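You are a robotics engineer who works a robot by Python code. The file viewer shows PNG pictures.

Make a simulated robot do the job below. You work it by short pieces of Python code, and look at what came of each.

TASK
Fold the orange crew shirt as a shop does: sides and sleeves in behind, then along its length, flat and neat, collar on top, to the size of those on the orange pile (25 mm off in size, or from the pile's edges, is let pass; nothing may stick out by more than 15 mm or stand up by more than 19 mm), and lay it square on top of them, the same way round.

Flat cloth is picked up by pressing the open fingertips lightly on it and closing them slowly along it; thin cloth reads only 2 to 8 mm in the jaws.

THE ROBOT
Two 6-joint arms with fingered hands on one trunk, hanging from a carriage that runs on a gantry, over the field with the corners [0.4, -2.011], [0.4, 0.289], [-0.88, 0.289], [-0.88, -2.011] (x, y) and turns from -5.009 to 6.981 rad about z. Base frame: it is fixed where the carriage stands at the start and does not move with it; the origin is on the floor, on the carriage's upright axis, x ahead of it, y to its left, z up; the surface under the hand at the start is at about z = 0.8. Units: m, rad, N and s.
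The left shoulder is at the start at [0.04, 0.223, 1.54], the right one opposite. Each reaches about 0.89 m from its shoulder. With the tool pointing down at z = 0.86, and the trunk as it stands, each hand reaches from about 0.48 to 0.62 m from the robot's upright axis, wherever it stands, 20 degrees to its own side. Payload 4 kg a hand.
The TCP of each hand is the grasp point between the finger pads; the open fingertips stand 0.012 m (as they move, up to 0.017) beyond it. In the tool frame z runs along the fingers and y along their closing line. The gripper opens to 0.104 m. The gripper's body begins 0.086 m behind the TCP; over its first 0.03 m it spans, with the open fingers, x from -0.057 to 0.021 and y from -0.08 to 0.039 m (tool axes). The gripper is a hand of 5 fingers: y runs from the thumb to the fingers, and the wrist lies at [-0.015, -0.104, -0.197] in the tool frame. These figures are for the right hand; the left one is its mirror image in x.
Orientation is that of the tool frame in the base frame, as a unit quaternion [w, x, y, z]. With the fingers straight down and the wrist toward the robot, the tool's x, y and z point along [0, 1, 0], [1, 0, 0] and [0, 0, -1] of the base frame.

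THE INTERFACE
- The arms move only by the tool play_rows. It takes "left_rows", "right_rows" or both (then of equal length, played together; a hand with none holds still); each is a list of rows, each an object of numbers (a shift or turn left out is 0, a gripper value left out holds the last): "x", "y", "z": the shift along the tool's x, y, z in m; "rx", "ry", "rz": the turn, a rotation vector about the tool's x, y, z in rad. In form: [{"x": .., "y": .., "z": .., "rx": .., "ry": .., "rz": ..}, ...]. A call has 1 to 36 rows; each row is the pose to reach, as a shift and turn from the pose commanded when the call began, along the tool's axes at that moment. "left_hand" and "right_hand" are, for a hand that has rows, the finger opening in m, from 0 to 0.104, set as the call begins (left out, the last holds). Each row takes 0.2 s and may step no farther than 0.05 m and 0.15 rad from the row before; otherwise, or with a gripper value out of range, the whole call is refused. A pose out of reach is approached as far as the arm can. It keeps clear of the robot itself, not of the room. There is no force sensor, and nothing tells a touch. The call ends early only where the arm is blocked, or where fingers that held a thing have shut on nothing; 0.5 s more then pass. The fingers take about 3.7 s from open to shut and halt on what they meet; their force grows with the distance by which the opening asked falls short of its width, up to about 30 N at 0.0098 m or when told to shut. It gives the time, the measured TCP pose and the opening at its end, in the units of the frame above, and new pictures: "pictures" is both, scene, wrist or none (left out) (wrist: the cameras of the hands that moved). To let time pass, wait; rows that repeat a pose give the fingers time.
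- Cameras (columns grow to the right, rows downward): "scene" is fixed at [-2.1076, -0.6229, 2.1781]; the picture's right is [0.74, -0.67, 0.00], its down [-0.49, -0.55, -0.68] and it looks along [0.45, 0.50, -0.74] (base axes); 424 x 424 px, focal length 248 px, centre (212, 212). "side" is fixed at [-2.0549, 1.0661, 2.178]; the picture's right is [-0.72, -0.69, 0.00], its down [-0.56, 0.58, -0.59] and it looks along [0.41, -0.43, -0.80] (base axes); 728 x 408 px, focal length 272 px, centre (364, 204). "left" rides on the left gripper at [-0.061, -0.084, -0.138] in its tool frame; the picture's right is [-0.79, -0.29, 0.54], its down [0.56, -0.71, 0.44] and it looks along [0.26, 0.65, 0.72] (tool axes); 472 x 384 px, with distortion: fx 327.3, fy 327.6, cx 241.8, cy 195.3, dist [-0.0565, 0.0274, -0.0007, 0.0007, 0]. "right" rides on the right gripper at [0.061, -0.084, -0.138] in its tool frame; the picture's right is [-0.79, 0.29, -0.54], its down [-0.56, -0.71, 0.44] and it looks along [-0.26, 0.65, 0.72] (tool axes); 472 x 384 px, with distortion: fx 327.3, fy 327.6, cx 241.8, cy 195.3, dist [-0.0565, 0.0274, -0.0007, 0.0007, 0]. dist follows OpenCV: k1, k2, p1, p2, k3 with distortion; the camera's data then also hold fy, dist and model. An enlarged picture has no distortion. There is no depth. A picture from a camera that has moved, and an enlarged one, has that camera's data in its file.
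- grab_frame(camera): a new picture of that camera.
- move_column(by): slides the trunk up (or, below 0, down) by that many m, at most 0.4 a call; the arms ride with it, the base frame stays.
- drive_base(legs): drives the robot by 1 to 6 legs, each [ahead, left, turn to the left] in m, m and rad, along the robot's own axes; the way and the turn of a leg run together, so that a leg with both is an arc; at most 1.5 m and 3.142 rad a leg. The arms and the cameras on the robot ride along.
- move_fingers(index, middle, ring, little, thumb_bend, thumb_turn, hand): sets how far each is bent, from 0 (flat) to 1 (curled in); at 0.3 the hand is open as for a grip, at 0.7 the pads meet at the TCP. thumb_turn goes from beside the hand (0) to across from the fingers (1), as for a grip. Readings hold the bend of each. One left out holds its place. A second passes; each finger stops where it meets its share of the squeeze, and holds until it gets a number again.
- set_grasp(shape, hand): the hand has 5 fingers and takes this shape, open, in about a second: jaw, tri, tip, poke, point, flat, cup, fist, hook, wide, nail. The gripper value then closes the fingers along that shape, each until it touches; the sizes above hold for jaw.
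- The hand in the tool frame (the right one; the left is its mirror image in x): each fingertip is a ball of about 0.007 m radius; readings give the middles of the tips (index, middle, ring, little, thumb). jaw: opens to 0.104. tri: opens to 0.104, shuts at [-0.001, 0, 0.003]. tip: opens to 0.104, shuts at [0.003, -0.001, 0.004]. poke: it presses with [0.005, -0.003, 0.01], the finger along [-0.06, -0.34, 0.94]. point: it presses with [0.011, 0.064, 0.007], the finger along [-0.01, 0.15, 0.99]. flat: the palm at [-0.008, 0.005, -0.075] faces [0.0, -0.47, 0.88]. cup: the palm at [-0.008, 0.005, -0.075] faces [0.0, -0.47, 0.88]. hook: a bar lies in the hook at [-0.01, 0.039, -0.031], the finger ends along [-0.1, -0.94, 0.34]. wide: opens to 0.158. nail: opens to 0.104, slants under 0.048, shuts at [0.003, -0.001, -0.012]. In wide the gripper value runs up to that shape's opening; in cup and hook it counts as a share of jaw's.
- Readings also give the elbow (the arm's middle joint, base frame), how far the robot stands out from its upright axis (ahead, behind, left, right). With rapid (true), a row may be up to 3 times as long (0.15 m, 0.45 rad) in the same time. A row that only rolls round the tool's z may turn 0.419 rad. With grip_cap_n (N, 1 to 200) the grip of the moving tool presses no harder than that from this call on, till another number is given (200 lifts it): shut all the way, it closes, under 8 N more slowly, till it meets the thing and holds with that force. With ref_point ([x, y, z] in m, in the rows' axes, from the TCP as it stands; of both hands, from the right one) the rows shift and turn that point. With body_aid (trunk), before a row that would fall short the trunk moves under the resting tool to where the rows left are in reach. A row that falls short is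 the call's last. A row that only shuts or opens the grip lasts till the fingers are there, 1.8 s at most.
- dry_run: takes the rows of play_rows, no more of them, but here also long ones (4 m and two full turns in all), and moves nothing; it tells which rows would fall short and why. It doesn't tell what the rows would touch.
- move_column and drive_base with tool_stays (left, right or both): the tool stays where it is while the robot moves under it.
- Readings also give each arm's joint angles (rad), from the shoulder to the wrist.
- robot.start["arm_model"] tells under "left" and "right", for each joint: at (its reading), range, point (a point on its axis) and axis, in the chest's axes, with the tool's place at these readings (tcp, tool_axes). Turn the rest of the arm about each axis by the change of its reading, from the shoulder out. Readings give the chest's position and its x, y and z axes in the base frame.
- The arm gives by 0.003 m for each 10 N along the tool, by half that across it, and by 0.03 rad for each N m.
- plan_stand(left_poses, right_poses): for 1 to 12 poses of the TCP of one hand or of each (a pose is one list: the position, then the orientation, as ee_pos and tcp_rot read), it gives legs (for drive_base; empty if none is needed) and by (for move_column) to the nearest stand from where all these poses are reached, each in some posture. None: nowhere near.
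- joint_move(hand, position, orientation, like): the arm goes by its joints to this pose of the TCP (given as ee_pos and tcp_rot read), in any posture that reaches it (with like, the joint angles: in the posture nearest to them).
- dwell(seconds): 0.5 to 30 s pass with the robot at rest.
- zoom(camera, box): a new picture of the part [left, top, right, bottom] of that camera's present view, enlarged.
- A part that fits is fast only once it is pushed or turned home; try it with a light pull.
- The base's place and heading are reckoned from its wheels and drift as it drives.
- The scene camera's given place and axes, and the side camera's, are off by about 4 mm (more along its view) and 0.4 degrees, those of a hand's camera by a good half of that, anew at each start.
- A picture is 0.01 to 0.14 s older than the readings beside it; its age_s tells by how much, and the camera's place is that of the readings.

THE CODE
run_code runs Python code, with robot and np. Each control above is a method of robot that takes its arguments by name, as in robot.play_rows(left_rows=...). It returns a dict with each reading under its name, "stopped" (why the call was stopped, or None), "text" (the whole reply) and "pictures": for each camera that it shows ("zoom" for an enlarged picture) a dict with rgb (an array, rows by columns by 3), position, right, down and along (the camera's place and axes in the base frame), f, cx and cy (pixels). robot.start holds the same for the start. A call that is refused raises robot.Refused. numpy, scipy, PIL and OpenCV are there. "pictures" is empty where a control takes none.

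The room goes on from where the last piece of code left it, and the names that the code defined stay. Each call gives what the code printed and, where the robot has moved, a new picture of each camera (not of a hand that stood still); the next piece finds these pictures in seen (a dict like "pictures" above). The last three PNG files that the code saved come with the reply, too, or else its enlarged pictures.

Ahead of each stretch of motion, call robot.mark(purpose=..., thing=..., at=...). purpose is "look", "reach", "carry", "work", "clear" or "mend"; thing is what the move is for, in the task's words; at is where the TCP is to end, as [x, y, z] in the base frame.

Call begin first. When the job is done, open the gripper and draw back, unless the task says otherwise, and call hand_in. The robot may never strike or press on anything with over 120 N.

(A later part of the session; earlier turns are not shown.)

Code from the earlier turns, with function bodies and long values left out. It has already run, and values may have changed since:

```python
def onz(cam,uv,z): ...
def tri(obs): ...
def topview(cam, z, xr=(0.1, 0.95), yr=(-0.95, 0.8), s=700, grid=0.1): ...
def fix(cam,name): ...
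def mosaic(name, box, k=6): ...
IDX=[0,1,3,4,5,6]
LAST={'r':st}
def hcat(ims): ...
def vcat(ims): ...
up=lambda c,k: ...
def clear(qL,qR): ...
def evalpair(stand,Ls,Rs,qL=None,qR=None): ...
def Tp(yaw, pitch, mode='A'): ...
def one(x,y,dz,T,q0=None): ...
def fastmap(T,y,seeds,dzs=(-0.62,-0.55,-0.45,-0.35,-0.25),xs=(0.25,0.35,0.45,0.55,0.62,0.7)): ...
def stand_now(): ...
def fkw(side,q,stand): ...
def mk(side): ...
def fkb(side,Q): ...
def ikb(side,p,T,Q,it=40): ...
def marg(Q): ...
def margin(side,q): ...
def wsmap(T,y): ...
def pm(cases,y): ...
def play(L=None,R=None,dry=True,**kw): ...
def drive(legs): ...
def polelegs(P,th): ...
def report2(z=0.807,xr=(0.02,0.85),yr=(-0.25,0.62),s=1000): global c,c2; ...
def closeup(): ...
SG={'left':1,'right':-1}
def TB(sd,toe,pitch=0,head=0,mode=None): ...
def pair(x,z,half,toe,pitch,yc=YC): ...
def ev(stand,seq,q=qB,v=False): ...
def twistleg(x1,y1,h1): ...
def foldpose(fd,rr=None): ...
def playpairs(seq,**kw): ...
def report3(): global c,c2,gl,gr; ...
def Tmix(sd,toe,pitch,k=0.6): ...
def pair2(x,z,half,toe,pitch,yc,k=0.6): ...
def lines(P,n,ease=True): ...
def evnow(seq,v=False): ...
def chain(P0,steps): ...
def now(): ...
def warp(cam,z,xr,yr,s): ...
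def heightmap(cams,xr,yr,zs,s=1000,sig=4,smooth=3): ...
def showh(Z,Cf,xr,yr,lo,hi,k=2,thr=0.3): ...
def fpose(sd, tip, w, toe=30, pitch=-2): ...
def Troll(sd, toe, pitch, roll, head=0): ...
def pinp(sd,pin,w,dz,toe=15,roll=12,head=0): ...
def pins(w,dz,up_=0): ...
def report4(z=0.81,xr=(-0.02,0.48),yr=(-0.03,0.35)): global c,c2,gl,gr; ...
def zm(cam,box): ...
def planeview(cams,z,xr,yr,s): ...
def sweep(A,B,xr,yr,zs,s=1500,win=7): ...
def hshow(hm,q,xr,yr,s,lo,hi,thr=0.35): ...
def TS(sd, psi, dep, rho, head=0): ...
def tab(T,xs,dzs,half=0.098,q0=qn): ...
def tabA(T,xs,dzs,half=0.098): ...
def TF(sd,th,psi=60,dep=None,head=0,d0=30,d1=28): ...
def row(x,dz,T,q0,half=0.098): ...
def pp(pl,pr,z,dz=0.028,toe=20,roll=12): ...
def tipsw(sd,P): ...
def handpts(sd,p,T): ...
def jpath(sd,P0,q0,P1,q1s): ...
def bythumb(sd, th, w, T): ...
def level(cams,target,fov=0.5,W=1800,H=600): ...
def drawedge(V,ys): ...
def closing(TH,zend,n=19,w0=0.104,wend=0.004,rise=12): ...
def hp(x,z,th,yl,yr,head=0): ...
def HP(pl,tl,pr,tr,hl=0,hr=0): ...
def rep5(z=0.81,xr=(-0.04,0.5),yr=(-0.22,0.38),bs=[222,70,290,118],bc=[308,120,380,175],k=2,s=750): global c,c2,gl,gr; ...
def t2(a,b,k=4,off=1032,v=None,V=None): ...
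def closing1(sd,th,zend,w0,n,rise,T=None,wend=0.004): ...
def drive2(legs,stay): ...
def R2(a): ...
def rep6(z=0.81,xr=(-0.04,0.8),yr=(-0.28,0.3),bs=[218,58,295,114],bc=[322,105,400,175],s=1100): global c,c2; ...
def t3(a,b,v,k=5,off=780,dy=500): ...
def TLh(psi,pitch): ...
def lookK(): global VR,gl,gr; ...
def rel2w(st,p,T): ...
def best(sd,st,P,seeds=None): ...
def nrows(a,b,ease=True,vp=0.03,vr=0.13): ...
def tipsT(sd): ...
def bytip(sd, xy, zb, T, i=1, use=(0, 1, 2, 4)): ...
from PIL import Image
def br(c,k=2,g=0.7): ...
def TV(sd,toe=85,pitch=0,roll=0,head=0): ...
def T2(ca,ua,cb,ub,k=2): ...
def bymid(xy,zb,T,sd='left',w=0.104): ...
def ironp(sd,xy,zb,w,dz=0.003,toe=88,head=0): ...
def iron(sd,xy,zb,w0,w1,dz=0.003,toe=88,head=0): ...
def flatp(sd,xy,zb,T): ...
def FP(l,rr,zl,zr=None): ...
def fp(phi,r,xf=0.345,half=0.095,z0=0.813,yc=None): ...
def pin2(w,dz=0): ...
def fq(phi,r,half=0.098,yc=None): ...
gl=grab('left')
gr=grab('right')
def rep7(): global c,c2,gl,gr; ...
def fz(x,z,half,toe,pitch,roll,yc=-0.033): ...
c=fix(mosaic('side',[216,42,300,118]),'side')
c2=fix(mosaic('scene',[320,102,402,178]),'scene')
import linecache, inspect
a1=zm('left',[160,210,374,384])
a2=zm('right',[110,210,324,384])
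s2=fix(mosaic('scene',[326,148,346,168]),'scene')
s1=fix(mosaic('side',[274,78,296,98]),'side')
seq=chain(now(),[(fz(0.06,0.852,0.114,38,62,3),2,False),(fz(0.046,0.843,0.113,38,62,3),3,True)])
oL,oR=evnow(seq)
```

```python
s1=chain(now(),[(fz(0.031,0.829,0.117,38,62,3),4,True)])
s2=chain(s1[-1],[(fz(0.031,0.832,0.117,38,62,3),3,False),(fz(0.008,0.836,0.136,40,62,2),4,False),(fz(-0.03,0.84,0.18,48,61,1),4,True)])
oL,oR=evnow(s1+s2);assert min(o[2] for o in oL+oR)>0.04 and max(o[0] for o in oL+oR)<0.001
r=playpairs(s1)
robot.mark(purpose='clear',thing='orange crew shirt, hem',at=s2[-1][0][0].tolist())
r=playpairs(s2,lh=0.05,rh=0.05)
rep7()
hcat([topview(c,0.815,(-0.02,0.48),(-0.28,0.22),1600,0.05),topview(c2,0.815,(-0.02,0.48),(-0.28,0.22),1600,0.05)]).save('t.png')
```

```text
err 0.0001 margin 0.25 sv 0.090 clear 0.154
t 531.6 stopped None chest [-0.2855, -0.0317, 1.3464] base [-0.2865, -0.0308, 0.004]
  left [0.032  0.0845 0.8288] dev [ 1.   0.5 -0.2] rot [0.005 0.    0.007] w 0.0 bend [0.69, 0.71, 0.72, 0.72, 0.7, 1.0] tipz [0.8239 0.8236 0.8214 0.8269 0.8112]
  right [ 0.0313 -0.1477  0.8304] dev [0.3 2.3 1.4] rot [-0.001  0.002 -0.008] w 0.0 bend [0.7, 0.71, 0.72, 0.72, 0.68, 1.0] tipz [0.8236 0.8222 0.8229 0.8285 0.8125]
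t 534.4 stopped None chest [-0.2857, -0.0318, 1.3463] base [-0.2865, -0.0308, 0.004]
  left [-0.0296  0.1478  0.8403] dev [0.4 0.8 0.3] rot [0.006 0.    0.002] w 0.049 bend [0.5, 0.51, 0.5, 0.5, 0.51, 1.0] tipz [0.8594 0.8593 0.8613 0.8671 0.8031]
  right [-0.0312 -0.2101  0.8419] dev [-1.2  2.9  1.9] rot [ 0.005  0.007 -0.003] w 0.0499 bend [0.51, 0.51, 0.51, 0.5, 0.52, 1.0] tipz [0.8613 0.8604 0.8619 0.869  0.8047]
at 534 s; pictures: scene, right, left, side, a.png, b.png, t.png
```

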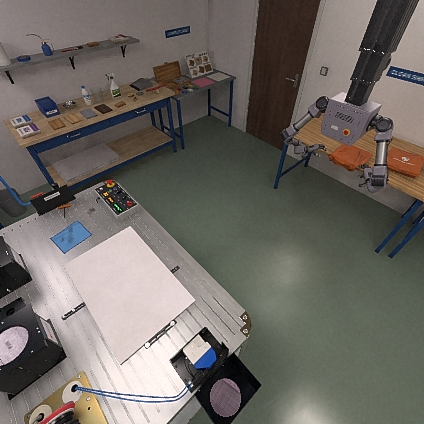

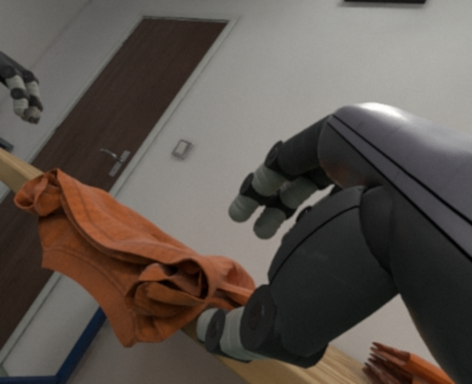

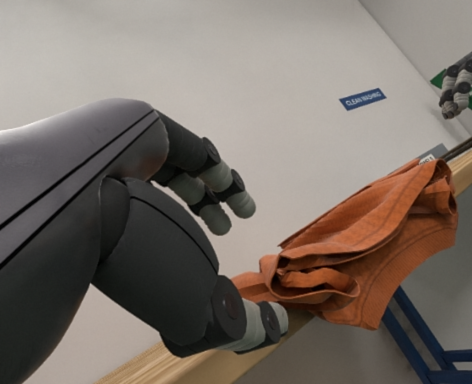

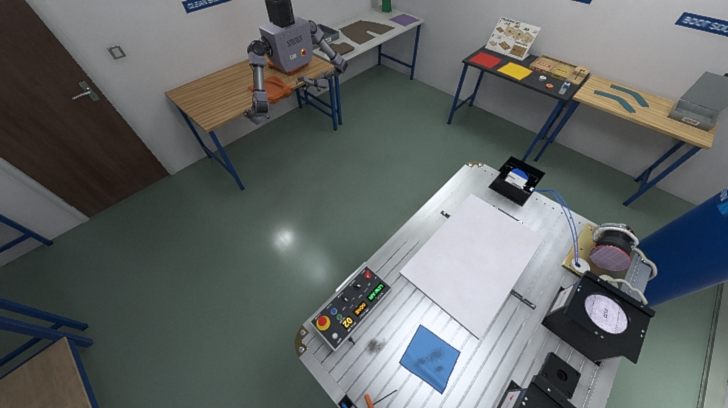

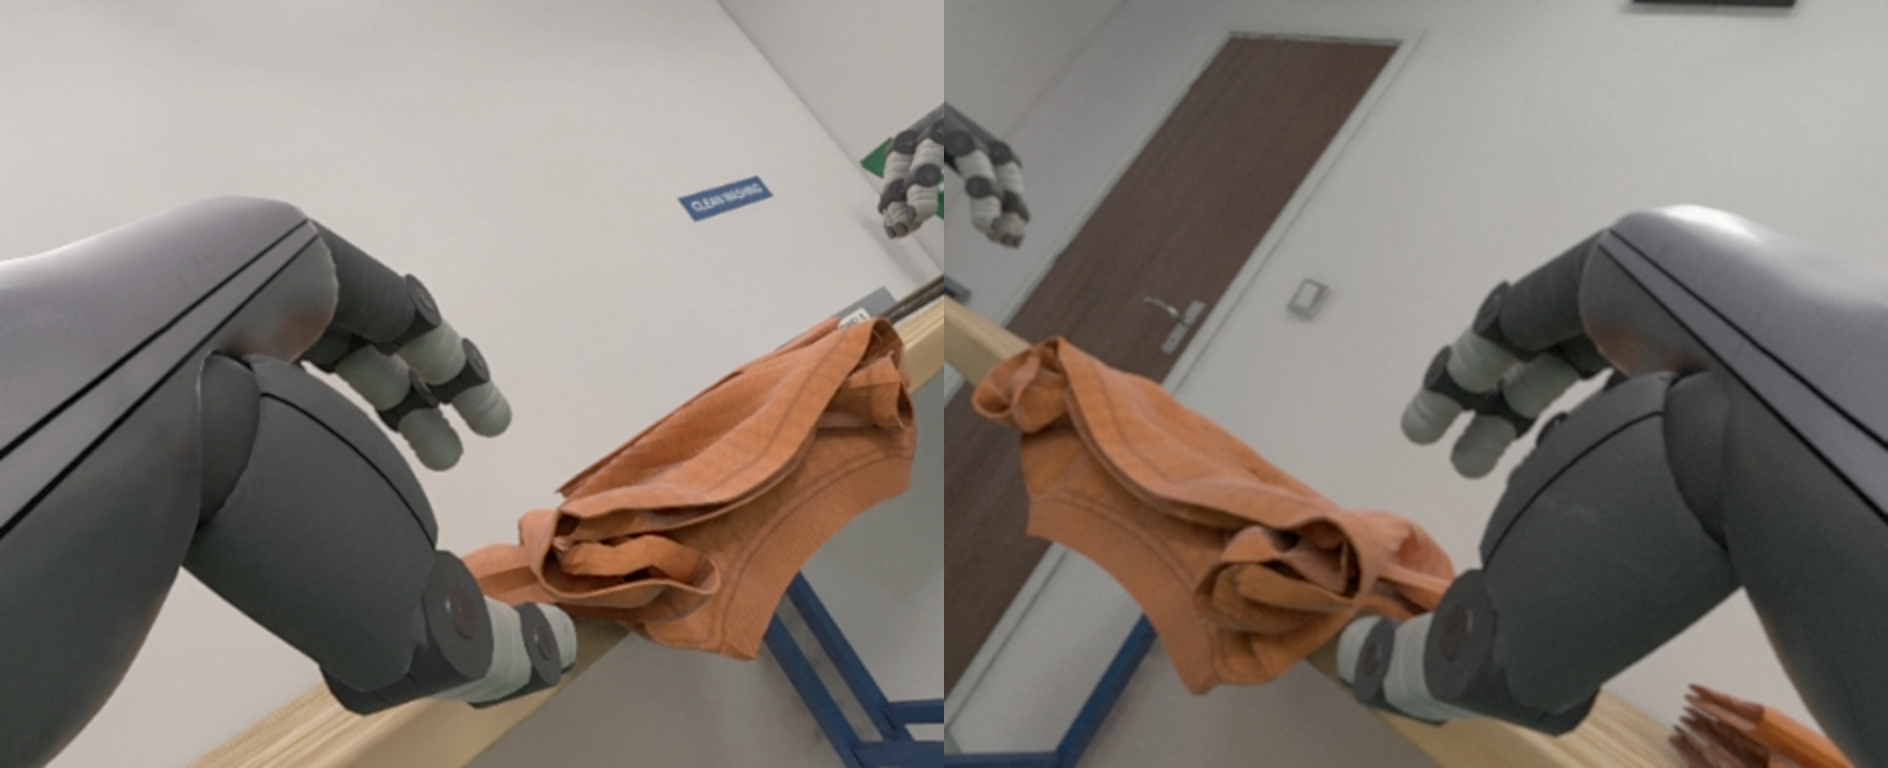

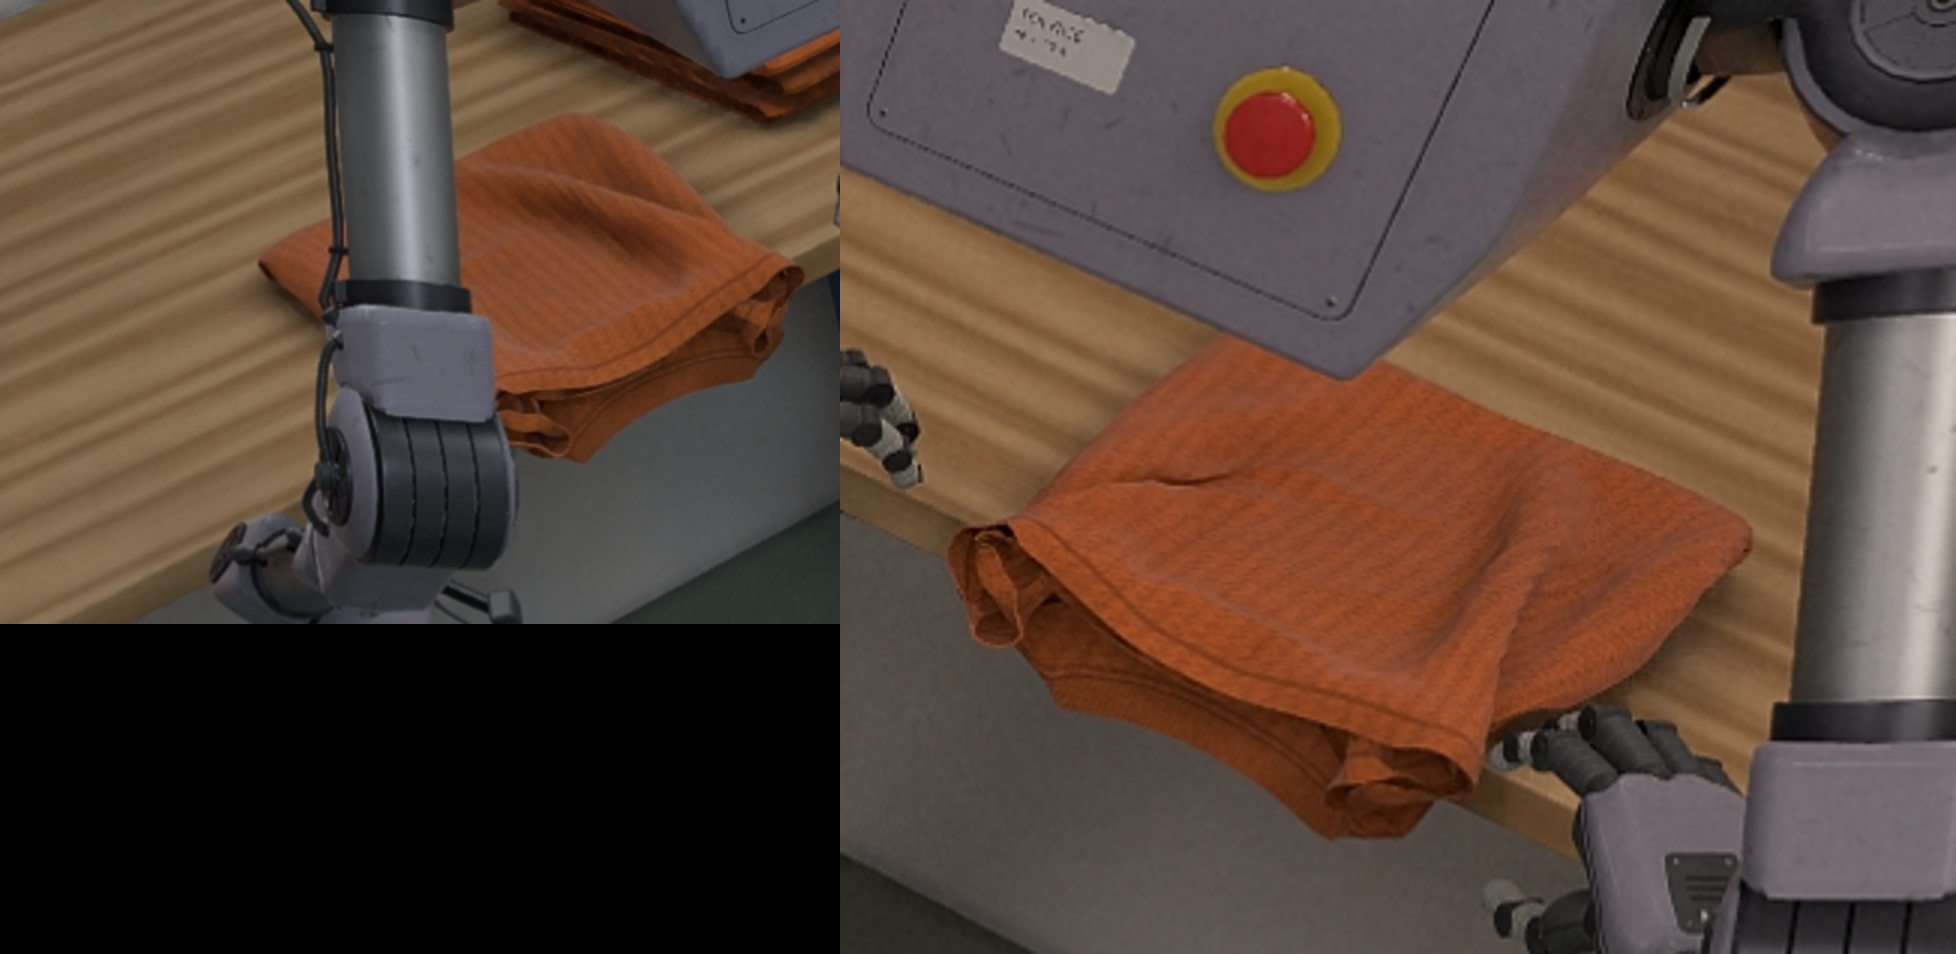

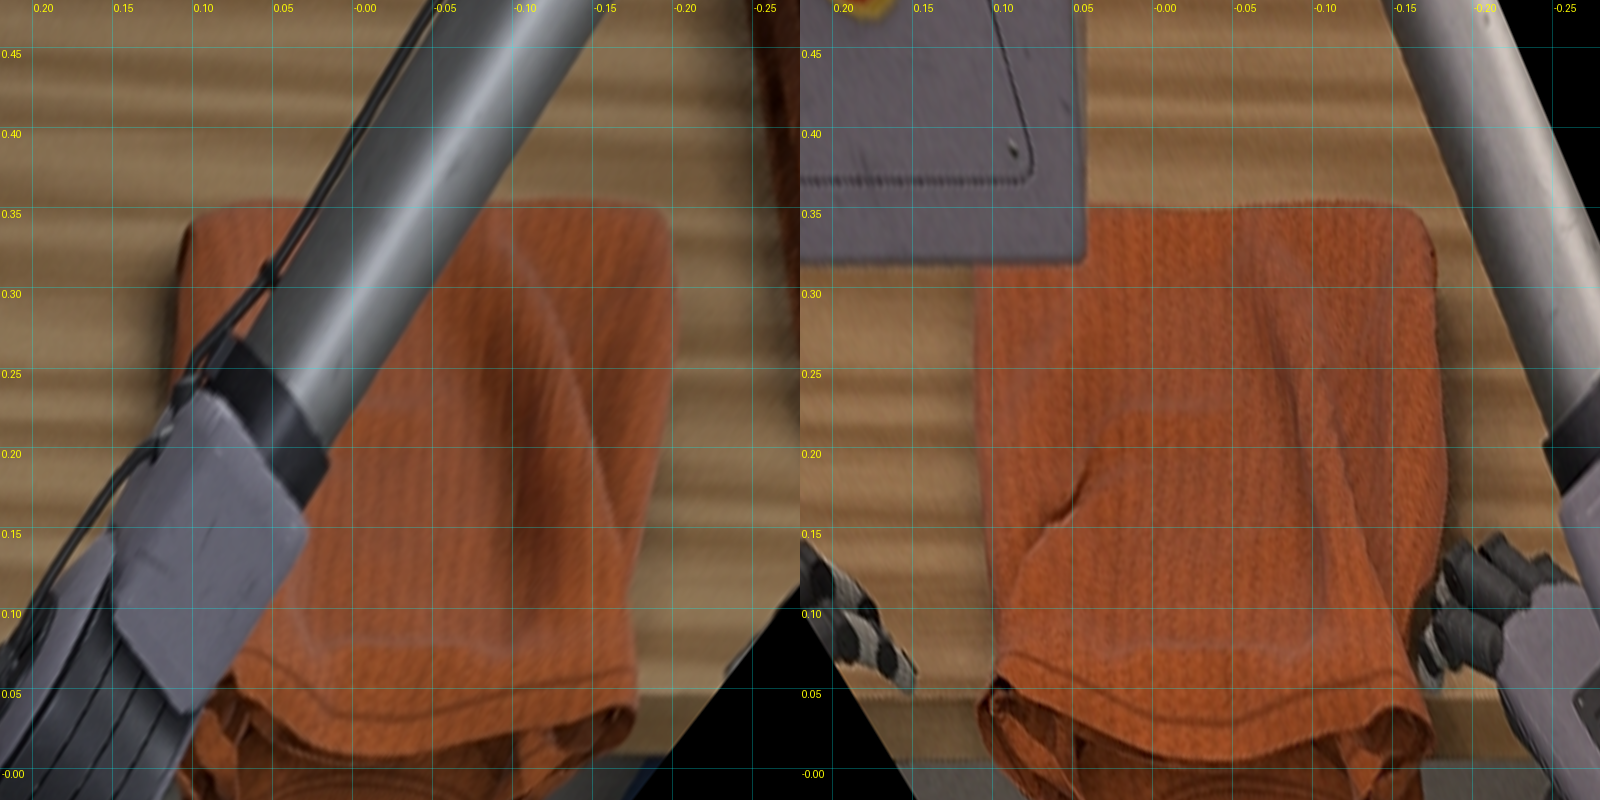

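```python
a1=zm('left',[225,210,395,348]);a2=zm('right',[100,220,270,358])
hcat([br(a1),br(a2)]).save('a.png')
a3=zm('left',[390,140,472,250]);a4=zm('right',[0,155,110,275])
hcat([br(a3),br(a4)]).save('b.png')
s2=fix(mosaic('scene',[324,136,376,178]),'scene');s1=fix(mosaic('side',[244,70,296,108]),'side')
hcat([up(s2,3),up(s1,3)]).save('c.png')
```

```text
at 534 s; pictures: a.png, b.png, c.png
```

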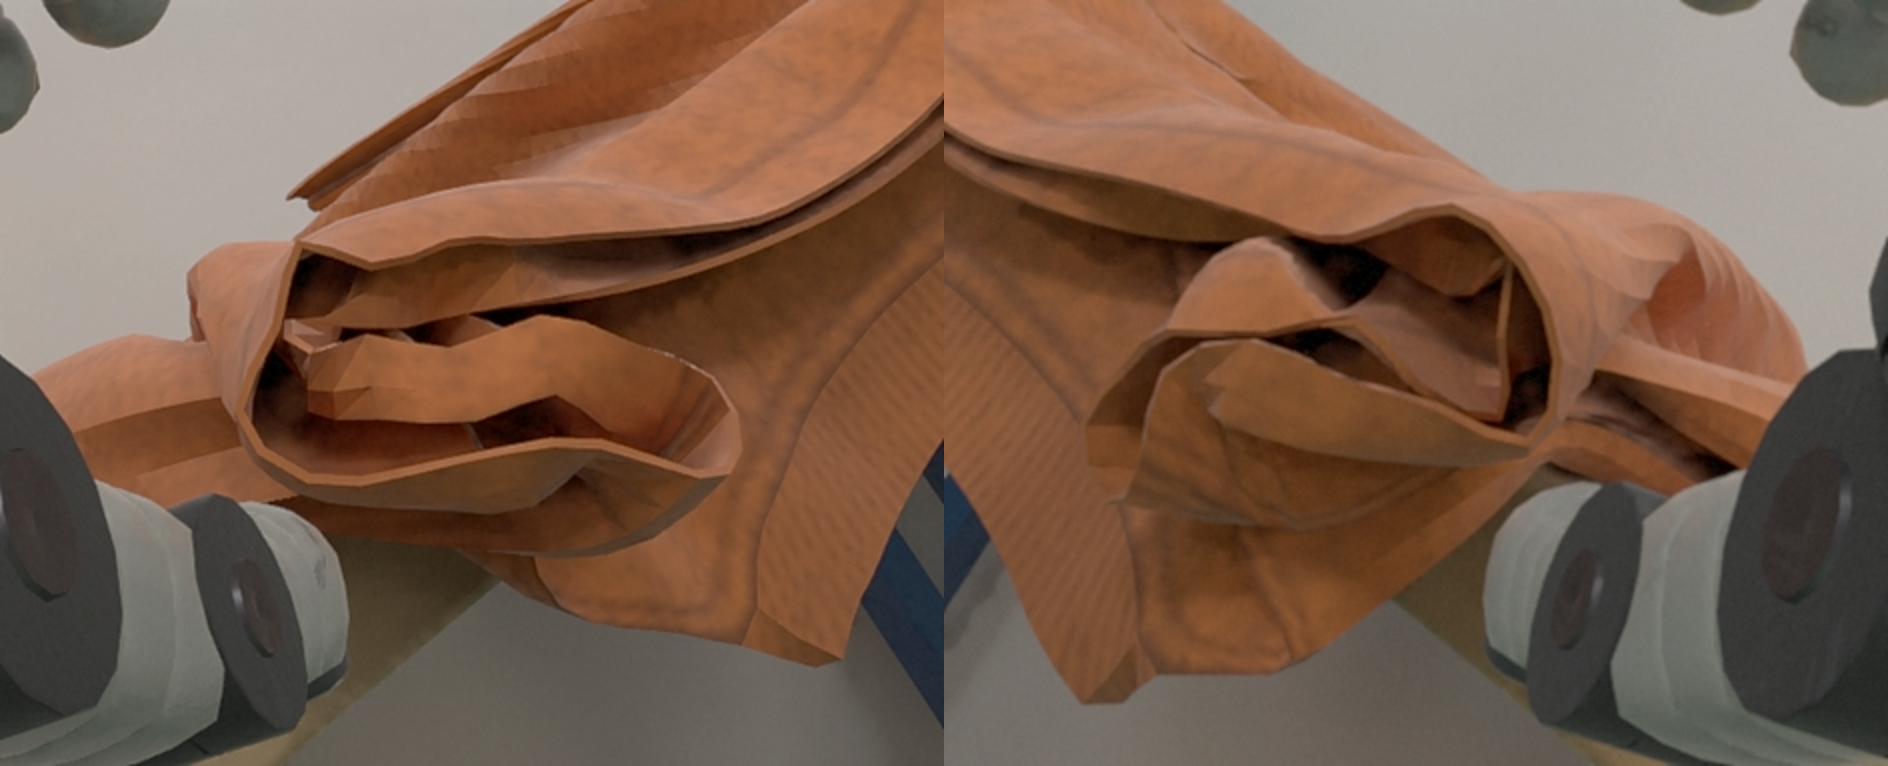

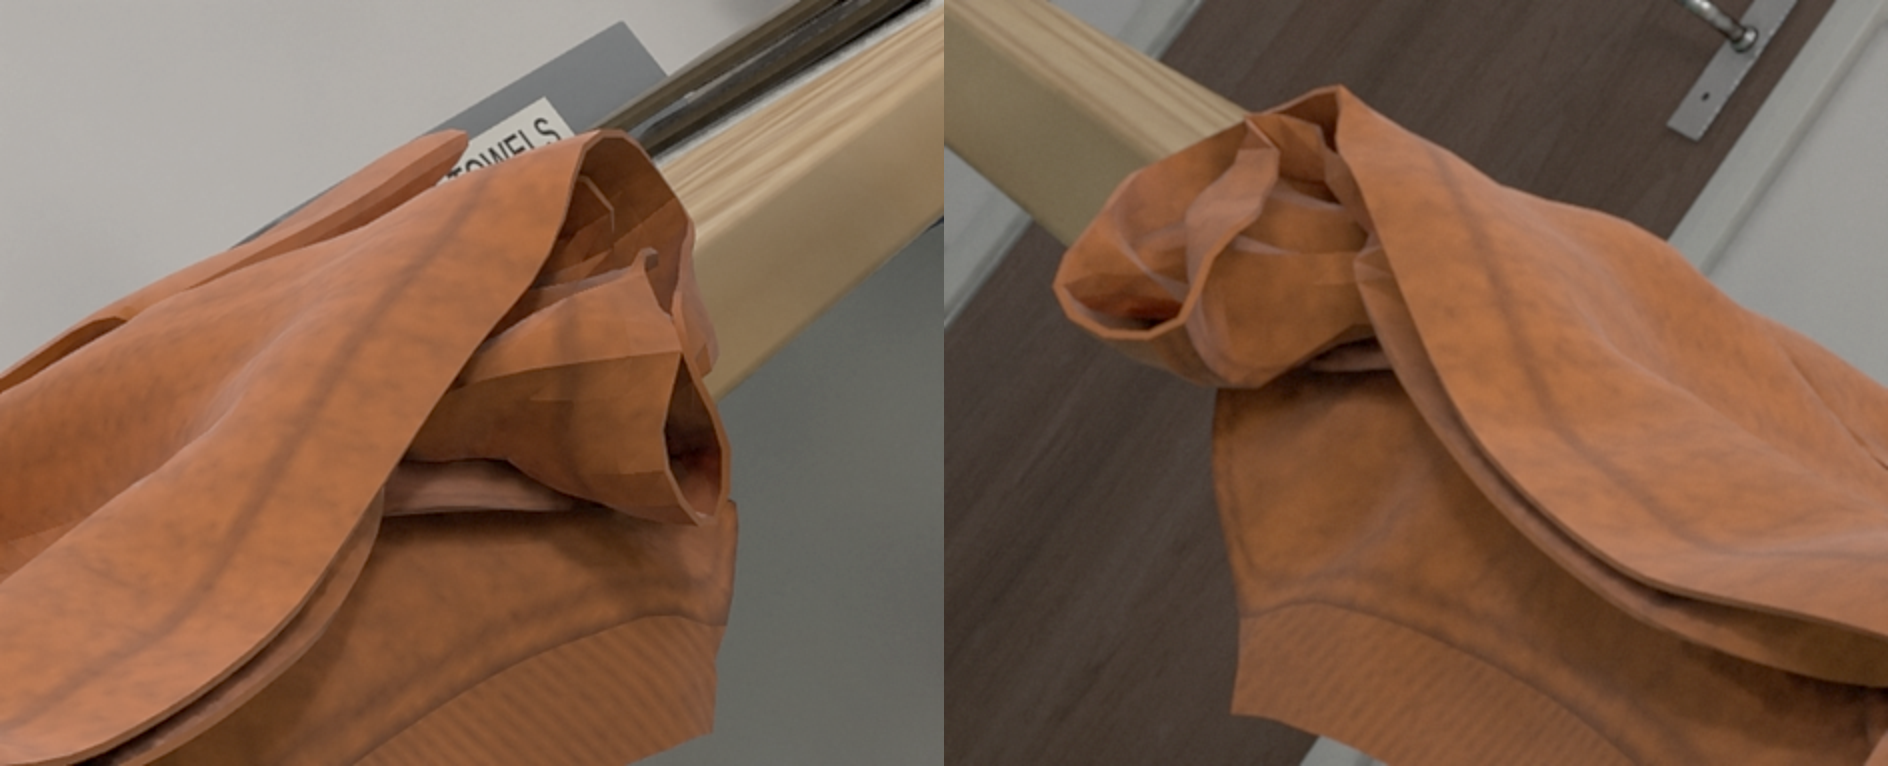

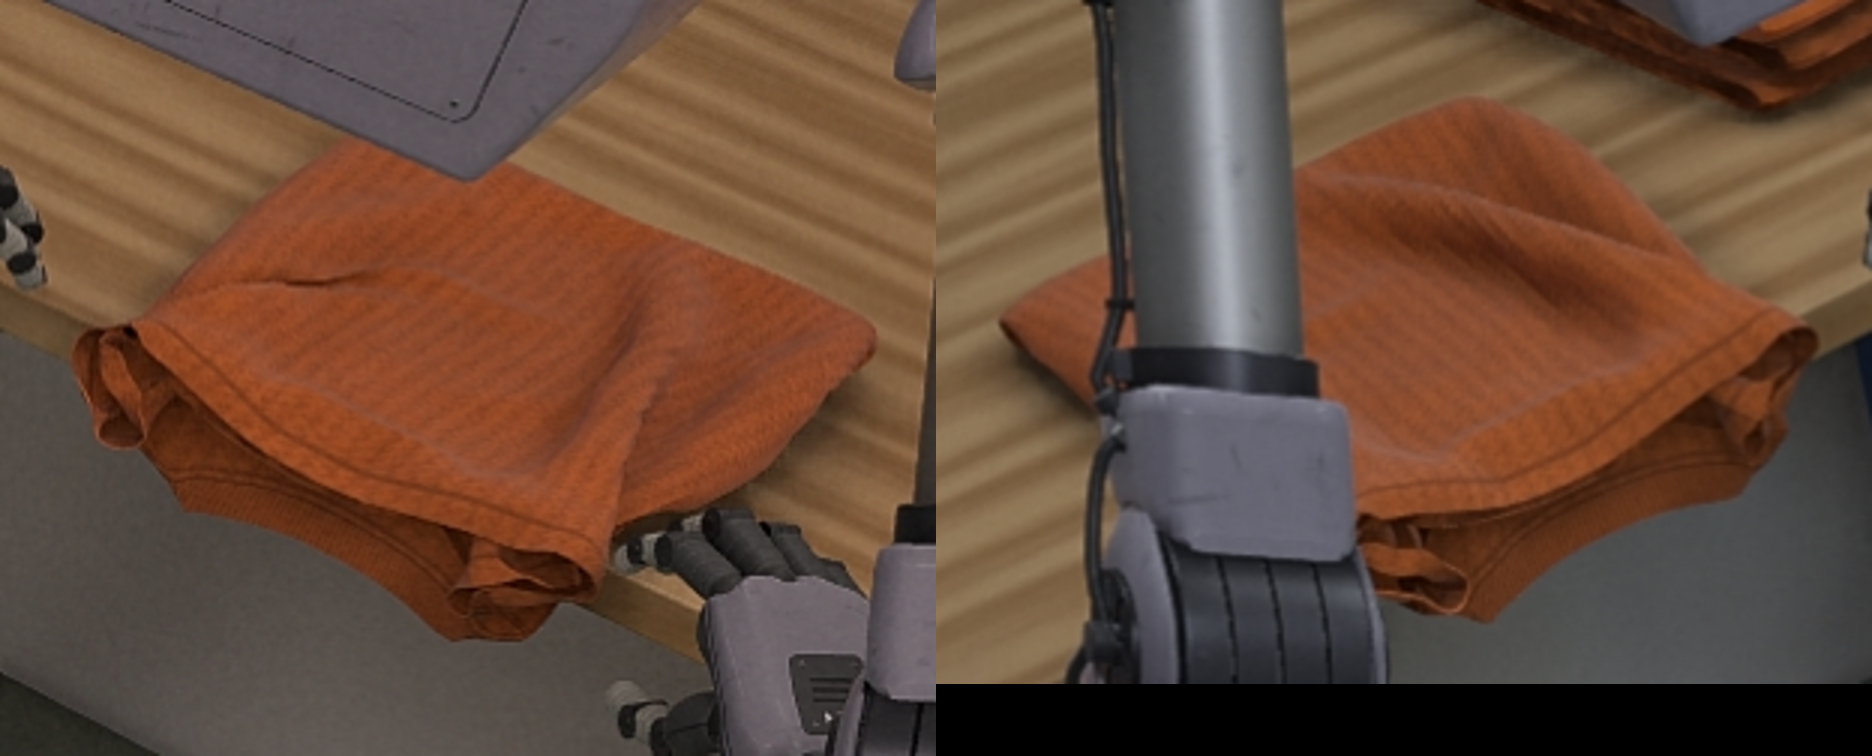

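```python
print('L hem corner top',T2(a1,(300,242),a4,(1340-944,88)))
print('L seam loop',T2(a1,(735,470),a4,(1130-944,335)))
print('R hem corner top',T2(a3,(600,132),a2,(1460-944,208)))
print('R seam loop',T2(a3,(700,520),a2,(1090-944,462)))
print('L collar tip',T2(a1,(835,662),a4,(1233-944,712)))
print('R collar tip',T2(a3,(712,732),a2,(1088-944,702)))
print('L neck pt',T2(a1,(745,643),a4,(1240-944,612)))
print('R neck pt',T2(a3,(727,625),a2,(1155-944,672)))
print('R shoulder corner',T2(a3,(735,503),a2,(1285-944,668)))
print('L shoulder corner',T2(a1,(560,612),a4,(1215-944,420)))
def T3(ca,ua,ka,cb,ub,kb):
    p,e=tri([(ca,np.array(ua)/ka),(cb,np.array(ub)/kb)]);return p.round(4),np.round(e,4)
print('far R corner',T3(s2,(872,335),3,s1,(1500-936,100),3))
print('hem mid',T3(s2,(330,482),3,s1,(1560-936,490),3))
print('ridge',T3(s2,(650,395),3,s1,(1620-936,240),3))
hcat([level(gl),level(gr)]).save('a.png') if False else None
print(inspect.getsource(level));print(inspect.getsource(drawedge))
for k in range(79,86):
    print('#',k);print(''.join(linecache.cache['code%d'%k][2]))
```

```text
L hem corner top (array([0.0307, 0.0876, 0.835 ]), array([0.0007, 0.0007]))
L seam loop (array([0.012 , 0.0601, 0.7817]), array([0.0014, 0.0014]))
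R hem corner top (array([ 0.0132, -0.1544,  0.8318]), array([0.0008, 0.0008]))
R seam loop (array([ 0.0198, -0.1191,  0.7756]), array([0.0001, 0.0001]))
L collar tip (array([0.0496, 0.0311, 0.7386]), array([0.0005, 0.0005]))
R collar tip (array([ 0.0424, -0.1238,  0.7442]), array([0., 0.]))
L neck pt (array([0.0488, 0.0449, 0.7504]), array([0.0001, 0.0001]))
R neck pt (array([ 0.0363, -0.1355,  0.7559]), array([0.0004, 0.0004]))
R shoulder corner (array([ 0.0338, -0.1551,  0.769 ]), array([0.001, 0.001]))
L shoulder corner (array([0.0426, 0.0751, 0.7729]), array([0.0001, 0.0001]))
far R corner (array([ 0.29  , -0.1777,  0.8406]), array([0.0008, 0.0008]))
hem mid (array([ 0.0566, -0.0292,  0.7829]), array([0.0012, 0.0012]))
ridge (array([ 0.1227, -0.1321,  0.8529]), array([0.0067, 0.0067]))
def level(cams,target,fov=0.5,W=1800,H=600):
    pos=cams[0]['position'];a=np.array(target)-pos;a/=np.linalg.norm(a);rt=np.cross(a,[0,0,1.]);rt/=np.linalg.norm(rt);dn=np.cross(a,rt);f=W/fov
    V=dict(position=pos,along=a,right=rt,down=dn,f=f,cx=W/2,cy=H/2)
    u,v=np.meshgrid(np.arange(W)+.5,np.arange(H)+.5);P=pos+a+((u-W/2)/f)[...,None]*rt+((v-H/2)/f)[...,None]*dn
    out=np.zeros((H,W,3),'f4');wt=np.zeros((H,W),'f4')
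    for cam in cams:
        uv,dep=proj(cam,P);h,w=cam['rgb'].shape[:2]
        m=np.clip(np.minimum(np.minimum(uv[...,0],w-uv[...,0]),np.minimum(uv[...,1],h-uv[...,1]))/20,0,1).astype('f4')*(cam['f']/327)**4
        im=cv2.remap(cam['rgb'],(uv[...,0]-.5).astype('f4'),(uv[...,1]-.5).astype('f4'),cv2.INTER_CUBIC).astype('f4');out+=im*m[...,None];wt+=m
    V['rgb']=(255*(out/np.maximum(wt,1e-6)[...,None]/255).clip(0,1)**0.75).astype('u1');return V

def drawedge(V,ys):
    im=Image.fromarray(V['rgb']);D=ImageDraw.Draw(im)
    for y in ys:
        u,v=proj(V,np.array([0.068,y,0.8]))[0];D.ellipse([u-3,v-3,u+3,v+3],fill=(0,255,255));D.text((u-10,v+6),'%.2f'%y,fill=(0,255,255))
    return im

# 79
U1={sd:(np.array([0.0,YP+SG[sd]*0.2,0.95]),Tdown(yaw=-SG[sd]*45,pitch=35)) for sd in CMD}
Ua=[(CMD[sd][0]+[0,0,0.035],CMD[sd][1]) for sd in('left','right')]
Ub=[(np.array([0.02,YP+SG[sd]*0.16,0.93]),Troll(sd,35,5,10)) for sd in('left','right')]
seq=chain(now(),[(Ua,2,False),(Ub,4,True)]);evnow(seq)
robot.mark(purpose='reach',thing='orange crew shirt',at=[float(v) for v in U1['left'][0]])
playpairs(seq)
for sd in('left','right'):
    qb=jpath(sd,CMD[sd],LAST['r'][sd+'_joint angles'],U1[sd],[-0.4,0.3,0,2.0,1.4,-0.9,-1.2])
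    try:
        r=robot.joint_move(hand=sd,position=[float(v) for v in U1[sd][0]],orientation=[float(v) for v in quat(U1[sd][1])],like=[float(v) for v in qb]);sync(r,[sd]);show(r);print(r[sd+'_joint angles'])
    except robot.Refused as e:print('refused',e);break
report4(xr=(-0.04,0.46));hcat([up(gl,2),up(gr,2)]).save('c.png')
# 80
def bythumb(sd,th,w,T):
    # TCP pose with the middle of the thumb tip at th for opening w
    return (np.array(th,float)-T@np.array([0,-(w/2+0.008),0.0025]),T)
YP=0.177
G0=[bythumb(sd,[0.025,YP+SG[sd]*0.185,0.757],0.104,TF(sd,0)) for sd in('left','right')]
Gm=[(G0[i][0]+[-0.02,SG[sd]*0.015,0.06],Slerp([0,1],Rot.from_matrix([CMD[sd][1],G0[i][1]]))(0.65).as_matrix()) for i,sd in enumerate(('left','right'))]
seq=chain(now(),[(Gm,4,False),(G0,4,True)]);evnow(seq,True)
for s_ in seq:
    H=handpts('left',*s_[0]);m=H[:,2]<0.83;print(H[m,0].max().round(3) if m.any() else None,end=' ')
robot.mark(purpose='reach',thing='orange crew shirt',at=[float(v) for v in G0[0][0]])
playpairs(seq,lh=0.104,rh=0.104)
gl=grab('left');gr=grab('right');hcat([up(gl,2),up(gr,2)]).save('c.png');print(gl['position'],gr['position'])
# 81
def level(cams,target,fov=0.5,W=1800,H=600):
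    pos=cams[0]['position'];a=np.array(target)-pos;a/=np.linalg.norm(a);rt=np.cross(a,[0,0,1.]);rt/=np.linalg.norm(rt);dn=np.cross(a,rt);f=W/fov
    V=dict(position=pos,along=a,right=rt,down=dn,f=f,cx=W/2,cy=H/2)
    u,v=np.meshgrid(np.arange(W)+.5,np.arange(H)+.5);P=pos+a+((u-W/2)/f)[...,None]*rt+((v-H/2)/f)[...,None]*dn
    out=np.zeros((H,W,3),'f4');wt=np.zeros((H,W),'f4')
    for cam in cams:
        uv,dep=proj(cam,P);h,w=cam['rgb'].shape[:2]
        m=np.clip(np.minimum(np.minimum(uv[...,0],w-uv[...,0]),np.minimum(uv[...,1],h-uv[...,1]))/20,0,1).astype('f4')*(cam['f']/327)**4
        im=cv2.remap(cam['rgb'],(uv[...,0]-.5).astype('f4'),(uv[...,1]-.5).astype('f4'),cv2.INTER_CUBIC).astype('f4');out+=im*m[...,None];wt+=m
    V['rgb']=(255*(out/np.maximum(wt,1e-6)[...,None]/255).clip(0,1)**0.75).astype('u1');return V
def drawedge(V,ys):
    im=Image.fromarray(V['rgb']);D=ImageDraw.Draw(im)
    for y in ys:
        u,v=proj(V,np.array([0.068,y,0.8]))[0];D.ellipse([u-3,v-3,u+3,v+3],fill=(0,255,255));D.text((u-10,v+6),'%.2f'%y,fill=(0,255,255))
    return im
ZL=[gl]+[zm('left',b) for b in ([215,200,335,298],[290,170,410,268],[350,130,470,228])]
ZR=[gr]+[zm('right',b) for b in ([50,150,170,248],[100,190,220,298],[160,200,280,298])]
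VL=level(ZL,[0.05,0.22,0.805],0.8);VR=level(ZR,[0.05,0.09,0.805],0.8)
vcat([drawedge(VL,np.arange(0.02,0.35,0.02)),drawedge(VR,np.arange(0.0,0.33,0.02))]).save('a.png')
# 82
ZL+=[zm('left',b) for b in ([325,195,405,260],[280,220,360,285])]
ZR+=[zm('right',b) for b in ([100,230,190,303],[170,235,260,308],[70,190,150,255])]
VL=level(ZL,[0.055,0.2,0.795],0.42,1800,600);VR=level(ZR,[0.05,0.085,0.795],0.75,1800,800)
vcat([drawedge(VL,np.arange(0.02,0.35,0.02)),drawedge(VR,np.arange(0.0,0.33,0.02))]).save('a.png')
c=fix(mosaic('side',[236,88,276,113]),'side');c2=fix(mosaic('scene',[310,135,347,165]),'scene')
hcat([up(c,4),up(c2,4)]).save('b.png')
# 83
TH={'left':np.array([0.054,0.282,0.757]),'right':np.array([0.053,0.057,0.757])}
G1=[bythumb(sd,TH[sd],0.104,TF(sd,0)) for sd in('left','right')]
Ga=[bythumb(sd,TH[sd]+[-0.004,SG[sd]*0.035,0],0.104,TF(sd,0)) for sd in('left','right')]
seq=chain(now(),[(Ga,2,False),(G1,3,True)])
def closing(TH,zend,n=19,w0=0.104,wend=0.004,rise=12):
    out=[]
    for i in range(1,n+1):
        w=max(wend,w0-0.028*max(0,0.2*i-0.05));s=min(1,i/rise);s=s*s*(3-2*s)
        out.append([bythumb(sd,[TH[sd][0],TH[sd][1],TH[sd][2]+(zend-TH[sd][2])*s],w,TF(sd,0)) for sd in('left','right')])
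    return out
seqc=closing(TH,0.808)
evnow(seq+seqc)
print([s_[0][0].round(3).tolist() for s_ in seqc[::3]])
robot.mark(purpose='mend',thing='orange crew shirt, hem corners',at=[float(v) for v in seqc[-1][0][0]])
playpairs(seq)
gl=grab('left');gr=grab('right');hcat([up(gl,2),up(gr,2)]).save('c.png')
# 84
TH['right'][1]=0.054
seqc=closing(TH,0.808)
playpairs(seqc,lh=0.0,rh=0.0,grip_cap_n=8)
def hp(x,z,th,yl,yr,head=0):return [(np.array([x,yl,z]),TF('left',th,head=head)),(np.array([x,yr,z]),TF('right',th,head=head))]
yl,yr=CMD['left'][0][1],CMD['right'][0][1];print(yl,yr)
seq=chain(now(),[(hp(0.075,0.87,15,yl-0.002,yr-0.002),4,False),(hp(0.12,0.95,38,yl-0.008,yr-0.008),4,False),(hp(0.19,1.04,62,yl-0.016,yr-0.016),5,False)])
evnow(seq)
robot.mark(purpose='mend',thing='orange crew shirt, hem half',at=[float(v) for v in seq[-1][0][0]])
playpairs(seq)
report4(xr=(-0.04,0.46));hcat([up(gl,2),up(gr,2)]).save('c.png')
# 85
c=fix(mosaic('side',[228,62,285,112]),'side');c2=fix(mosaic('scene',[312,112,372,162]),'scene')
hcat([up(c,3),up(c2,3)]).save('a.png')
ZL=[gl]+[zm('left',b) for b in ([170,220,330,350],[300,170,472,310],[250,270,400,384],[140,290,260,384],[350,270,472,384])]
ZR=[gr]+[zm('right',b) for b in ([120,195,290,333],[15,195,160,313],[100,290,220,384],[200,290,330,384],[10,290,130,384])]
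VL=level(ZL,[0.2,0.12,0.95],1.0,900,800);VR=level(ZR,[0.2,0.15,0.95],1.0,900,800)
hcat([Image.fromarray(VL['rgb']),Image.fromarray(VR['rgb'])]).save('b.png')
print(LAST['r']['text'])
at 534 s; pictures: none, as the robot has not moved
```

```python
ZL=[gl]+[zm('left',b) for b in ([215,230,305,305],[270,190,380,280],[350,140,472,240])]
ZR=[gr]+[zm('right',b) for b in ([180,235,270,310],[110,200,220,290],[10,155,130,255],[350,320,472,384])]
VL=level(ZL,[0.15,-0.03,0.815],1.2,1900,500);VR=level(ZR,[0.15,-0.03,0.815],1.2,1900,500)
vcat([Image.fromarray(VL['rgb']),Image.fromarray(VR['rgb'])]).save('a.png')
print(gl['position'],gr['position'])
```

```text
[-0.1818  0.2296  0.8346] [-0.1831 -0.2911  0.8371]
at 534 s; pictures: a.png
```

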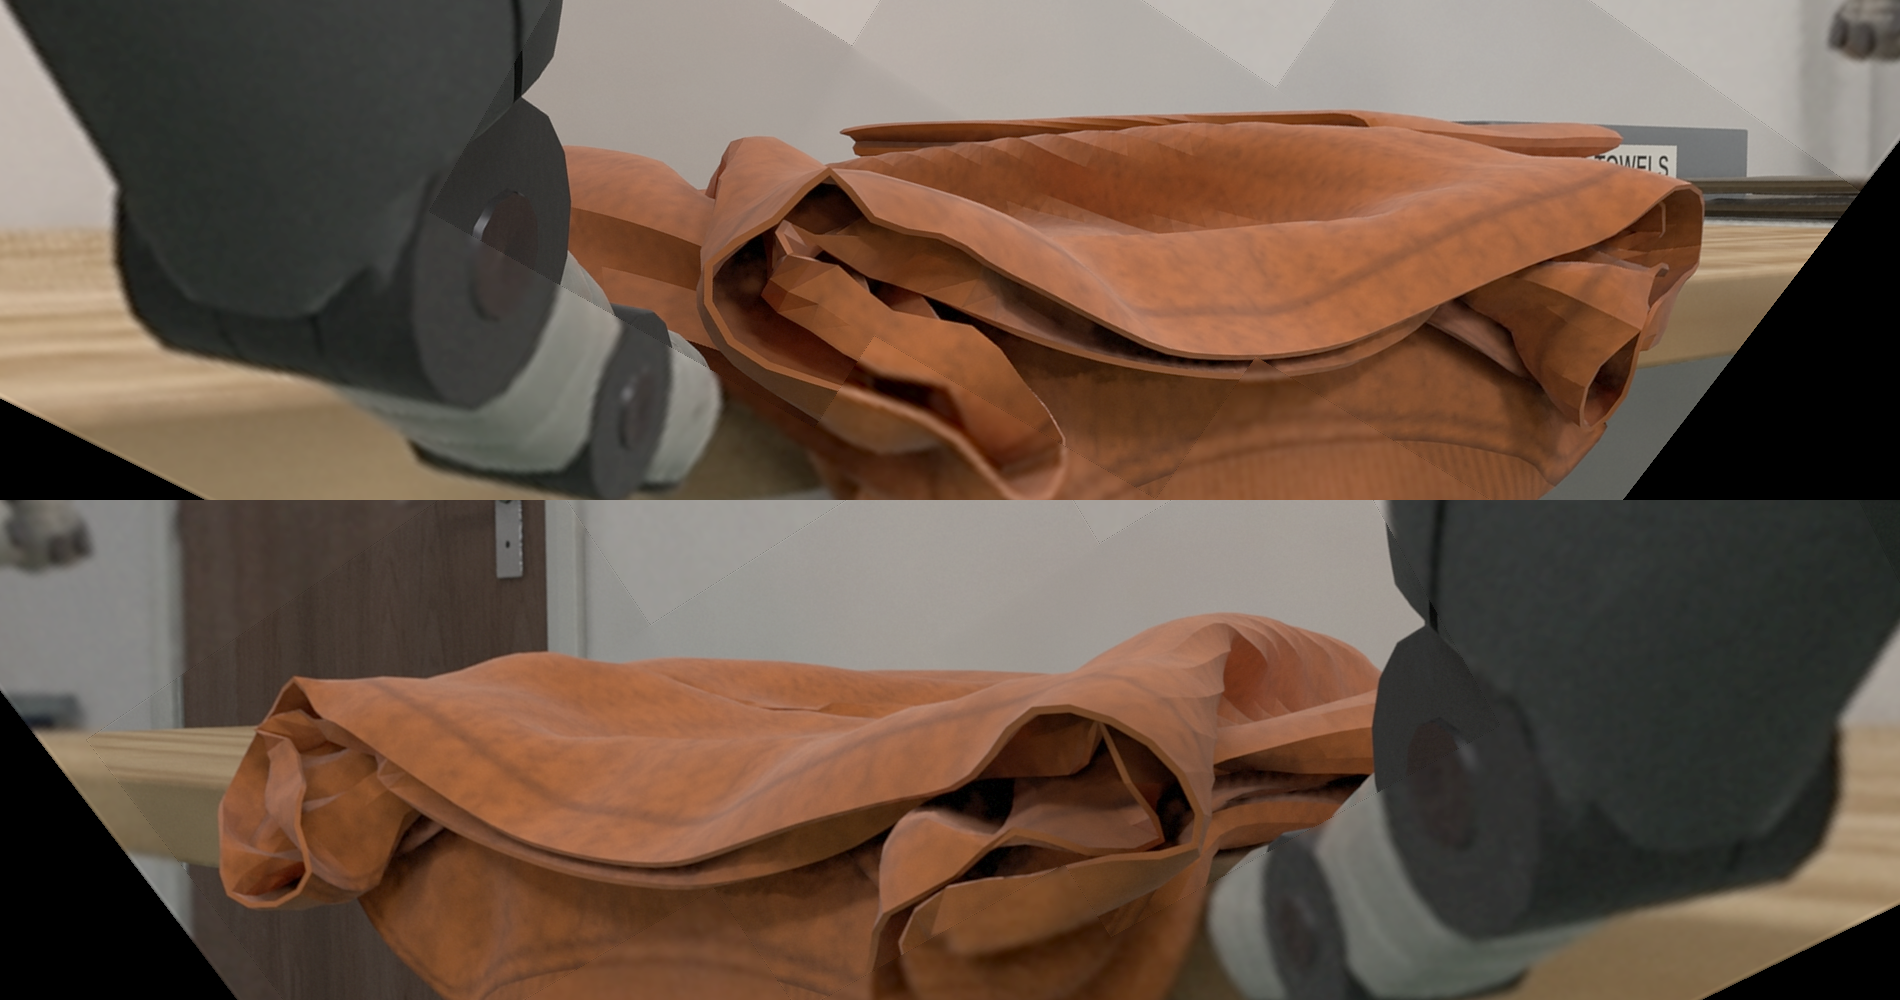

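```python
print(stand_now(),LAST['r']['left_joint angles'],LAST['r']['right_joint angles'])
print([ (j['range']) for j in robot.start['arm_model']['left']['joints']] if 'joints' in robot.start['arm_model']['left'] else robot.start['arm_model']['left'])
```

```text
(-0.2857, -0.0318, np.float64(0.000899999757000118), 1.3463) [-0.578, 0.478, 0.0, 1.607, 2.601, -1.047, -2.318] [-0.586, 0.478, 0.0, 1.614, 2.609, -1.044, -2.316]
{'at': [-0.73356, 1.14686, 0.0, 2.12284, 0.29339, -0.65258, 0.90426], 'range': [[-1.15192, 2.96706], [-0.40143, 2.56563], [0.0, 0.0], [0.03491, 2.51327], [-2.86234, 2.86234], [-2.00713, 2.00713], [-3.00197, 3.00197]], 'point': [[0.04, 0.1523, 0.0], [0.04, 0.223, 0.0], [0.0116, 0.3171, -0.0315], [-0.0323, 0.5367, -0.1254], [0.0492, 0.5129, -0.1844], [0.2517, 0.4512, -0.241], [0.2847, 0.4511, -0.285]], 'axis': [[0.0, -1.0, 0.0], [0.7428, 0.0, -0.6695], [0.0, 0.0, 0.0], [-0.6103, -0.4113, -0.677], [-0.7769, 0.478, 0.4099], [-0.629, -0.6181, -0.4714], [-0.6002, 0.0008, 0.7998]], 'slides': [False, False, False, False, False, False, False], 'tcp': [0.3558, 0.436, -0.4384], 'tool_axes': [[0.0007, 1.0, -0.0005], [1.0, -0.0007, -0.002], [-0.002, -0.0005, -1.0]]}
at 534 s; pictures: none, as the robot has not moved
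```

```python
SD=('left','right')
THY={'left':0.066,'right':-0.138}
def thp(x,dy,z,w,dep,psi=60):return [bythumb(sd,[x,THY[sd]+SG[sd]*dy,z],w,TF(sd,0,psi=psi,dep=dep)) for sd in SD]
def clampseq():
    out=[]
    for i in range(1,20):
        w=max(0.005,0.104-0.028*max(0,0.2*i-0.05))
        z=np.interp(i,[0,3,6,10,14,19],[0.748,0.756,0.774,0.793,0.802,0.803]);x=np.interp(i,[0,3,6,8,12,19],[0.057,0.056,0.056,0.054,0.048,0.048]);dep=np.interp(i,[0,6,14],[20,22,30])
        out.append(thp(x,0,z,w,dep))
    return out
G0=thp(0.03,0.075,0.750,0.104,20);Ga=thp(0.055,0.035,0.748,0.104,20);G1=thp(0.057,0,0.748,0.104,20)
sa=chain(now(),[(G0,5,False),(Ga,2,False),(G1,3,True)]);sc=clampseq()
yl,yr=sc[-1][0][0][1],sc[-1][1][0][1];print(sc[-1][0][0],sc[-1][1][0])
def hp(x,z,th,head=0):return [(np.array([x,yl,z]),TF('left',th,head=head)),(np.array([x,yr,z]),TF('right',th,head=head))]
sl=chain(sc[-1],[(hp(0.056,0.86,15),4,False),(hp(0.095,0.95,38),4,False),(hp(0.165,1.05,62),4,False),(hp(0.22,1.13,82),4,False),(hp(0.23,1.19,90),3,True)])
qL0,qR0=LAST['r']['left_joint angles'],LAST['r']['right_joint angles']
for bx,cz in ((-0.2857,1.346),(-0.32,1.346),(-0.335,1.346),(-0.335,1.38),(-0.36,1.346),(-0.335,1.31),(-0.2857,1.38)):
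    st=(bx,-0.0318,0.001,cz);S=sa+sc+sl
    e,oL,oR=evalpair(st,[s[0] for s in S],[s[1] for s in S],qL0,qR0)
    print(bx,cz,np.round(e,3),[round(min(o[1] for o in (oL[a:b]+oR[a:b])),2) for a,b in((0,10),(10,29),(29,99))],oL[28][3][IDX].round(2),oL[-1][3][IDX].round(2))
```

```text
[0.0495 0.0633 0.8133] [ 0.0495 -0.1353  0.8133]
-0.2857 1.346 [0.    0.244 0.075 0.1  ] [np.float64(0.3), np.float64(0.37), np.float64(0.24)] [-0.27  0.23  1.47  2.12 -1.16 -2.03] [ 0.39  0.03  2.25  0.79 -1.62  0.88]
-0.32 1.346 [0.    0.256 0.065 0.1  ] [np.float64(0.34), np.float64(0.36), np.float64(0.26)] [-0.18  0.22  1.4   2.1  -1.17 -2.01] [ 0.46  0.02  2.13  0.79 -1.58  0.84]
-0.335 1.346 [0.    0.265 0.06  0.1  ] [np.float64(0.35), np.float64(0.35), np.float64(0.26)] [-0.14  0.21  1.36  2.09 -1.17 -2.  ] [ 0.49  0.02  2.07  0.78 -1.57  0.82]
-0.335 1.38 [1.574 0.    0.    0.1  ] [np.float64(0.13), np.float64(0.0), np.float64(0.0)] [ 0.7   0.13  0.03 -1.18  1.88 -3.  ] [ 0.45  0.28  1.7  -2.06  1.25 -2.6 ]
-0.36 1.346 [0.    0.277 0.049 0.1  ] [np.float64(0.35), np.float64(0.35), np.float64(0.28)] [-0.06  0.2   1.29  2.07 -1.18 -1.99] [ 0.55  0.02  1.97  0.78 -1.54  0.78]
-0.335 1.31 [0.    0.284 0.082 0.1  ] [np.float64(0.32), np.float64(0.37), np.float64(0.28)] [-0.2   0.23  1.55  2.06 -1.1  -1.88] [ 0.57  0.02  2.09  0.79 -1.64  0.88]
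-0.2857 1.38 [0.    0.222 0.046 0.1  ] [np.float64(0.34), np.float64(0.35), np.float64(0.22)] [-0.19  0.21  1.27  2.14 -1.24 -2.14] [ 0.31  0.03  2.22  0.79 -1.55  0.81]
at 534 s; pictures: none, as the robot has not moved
```

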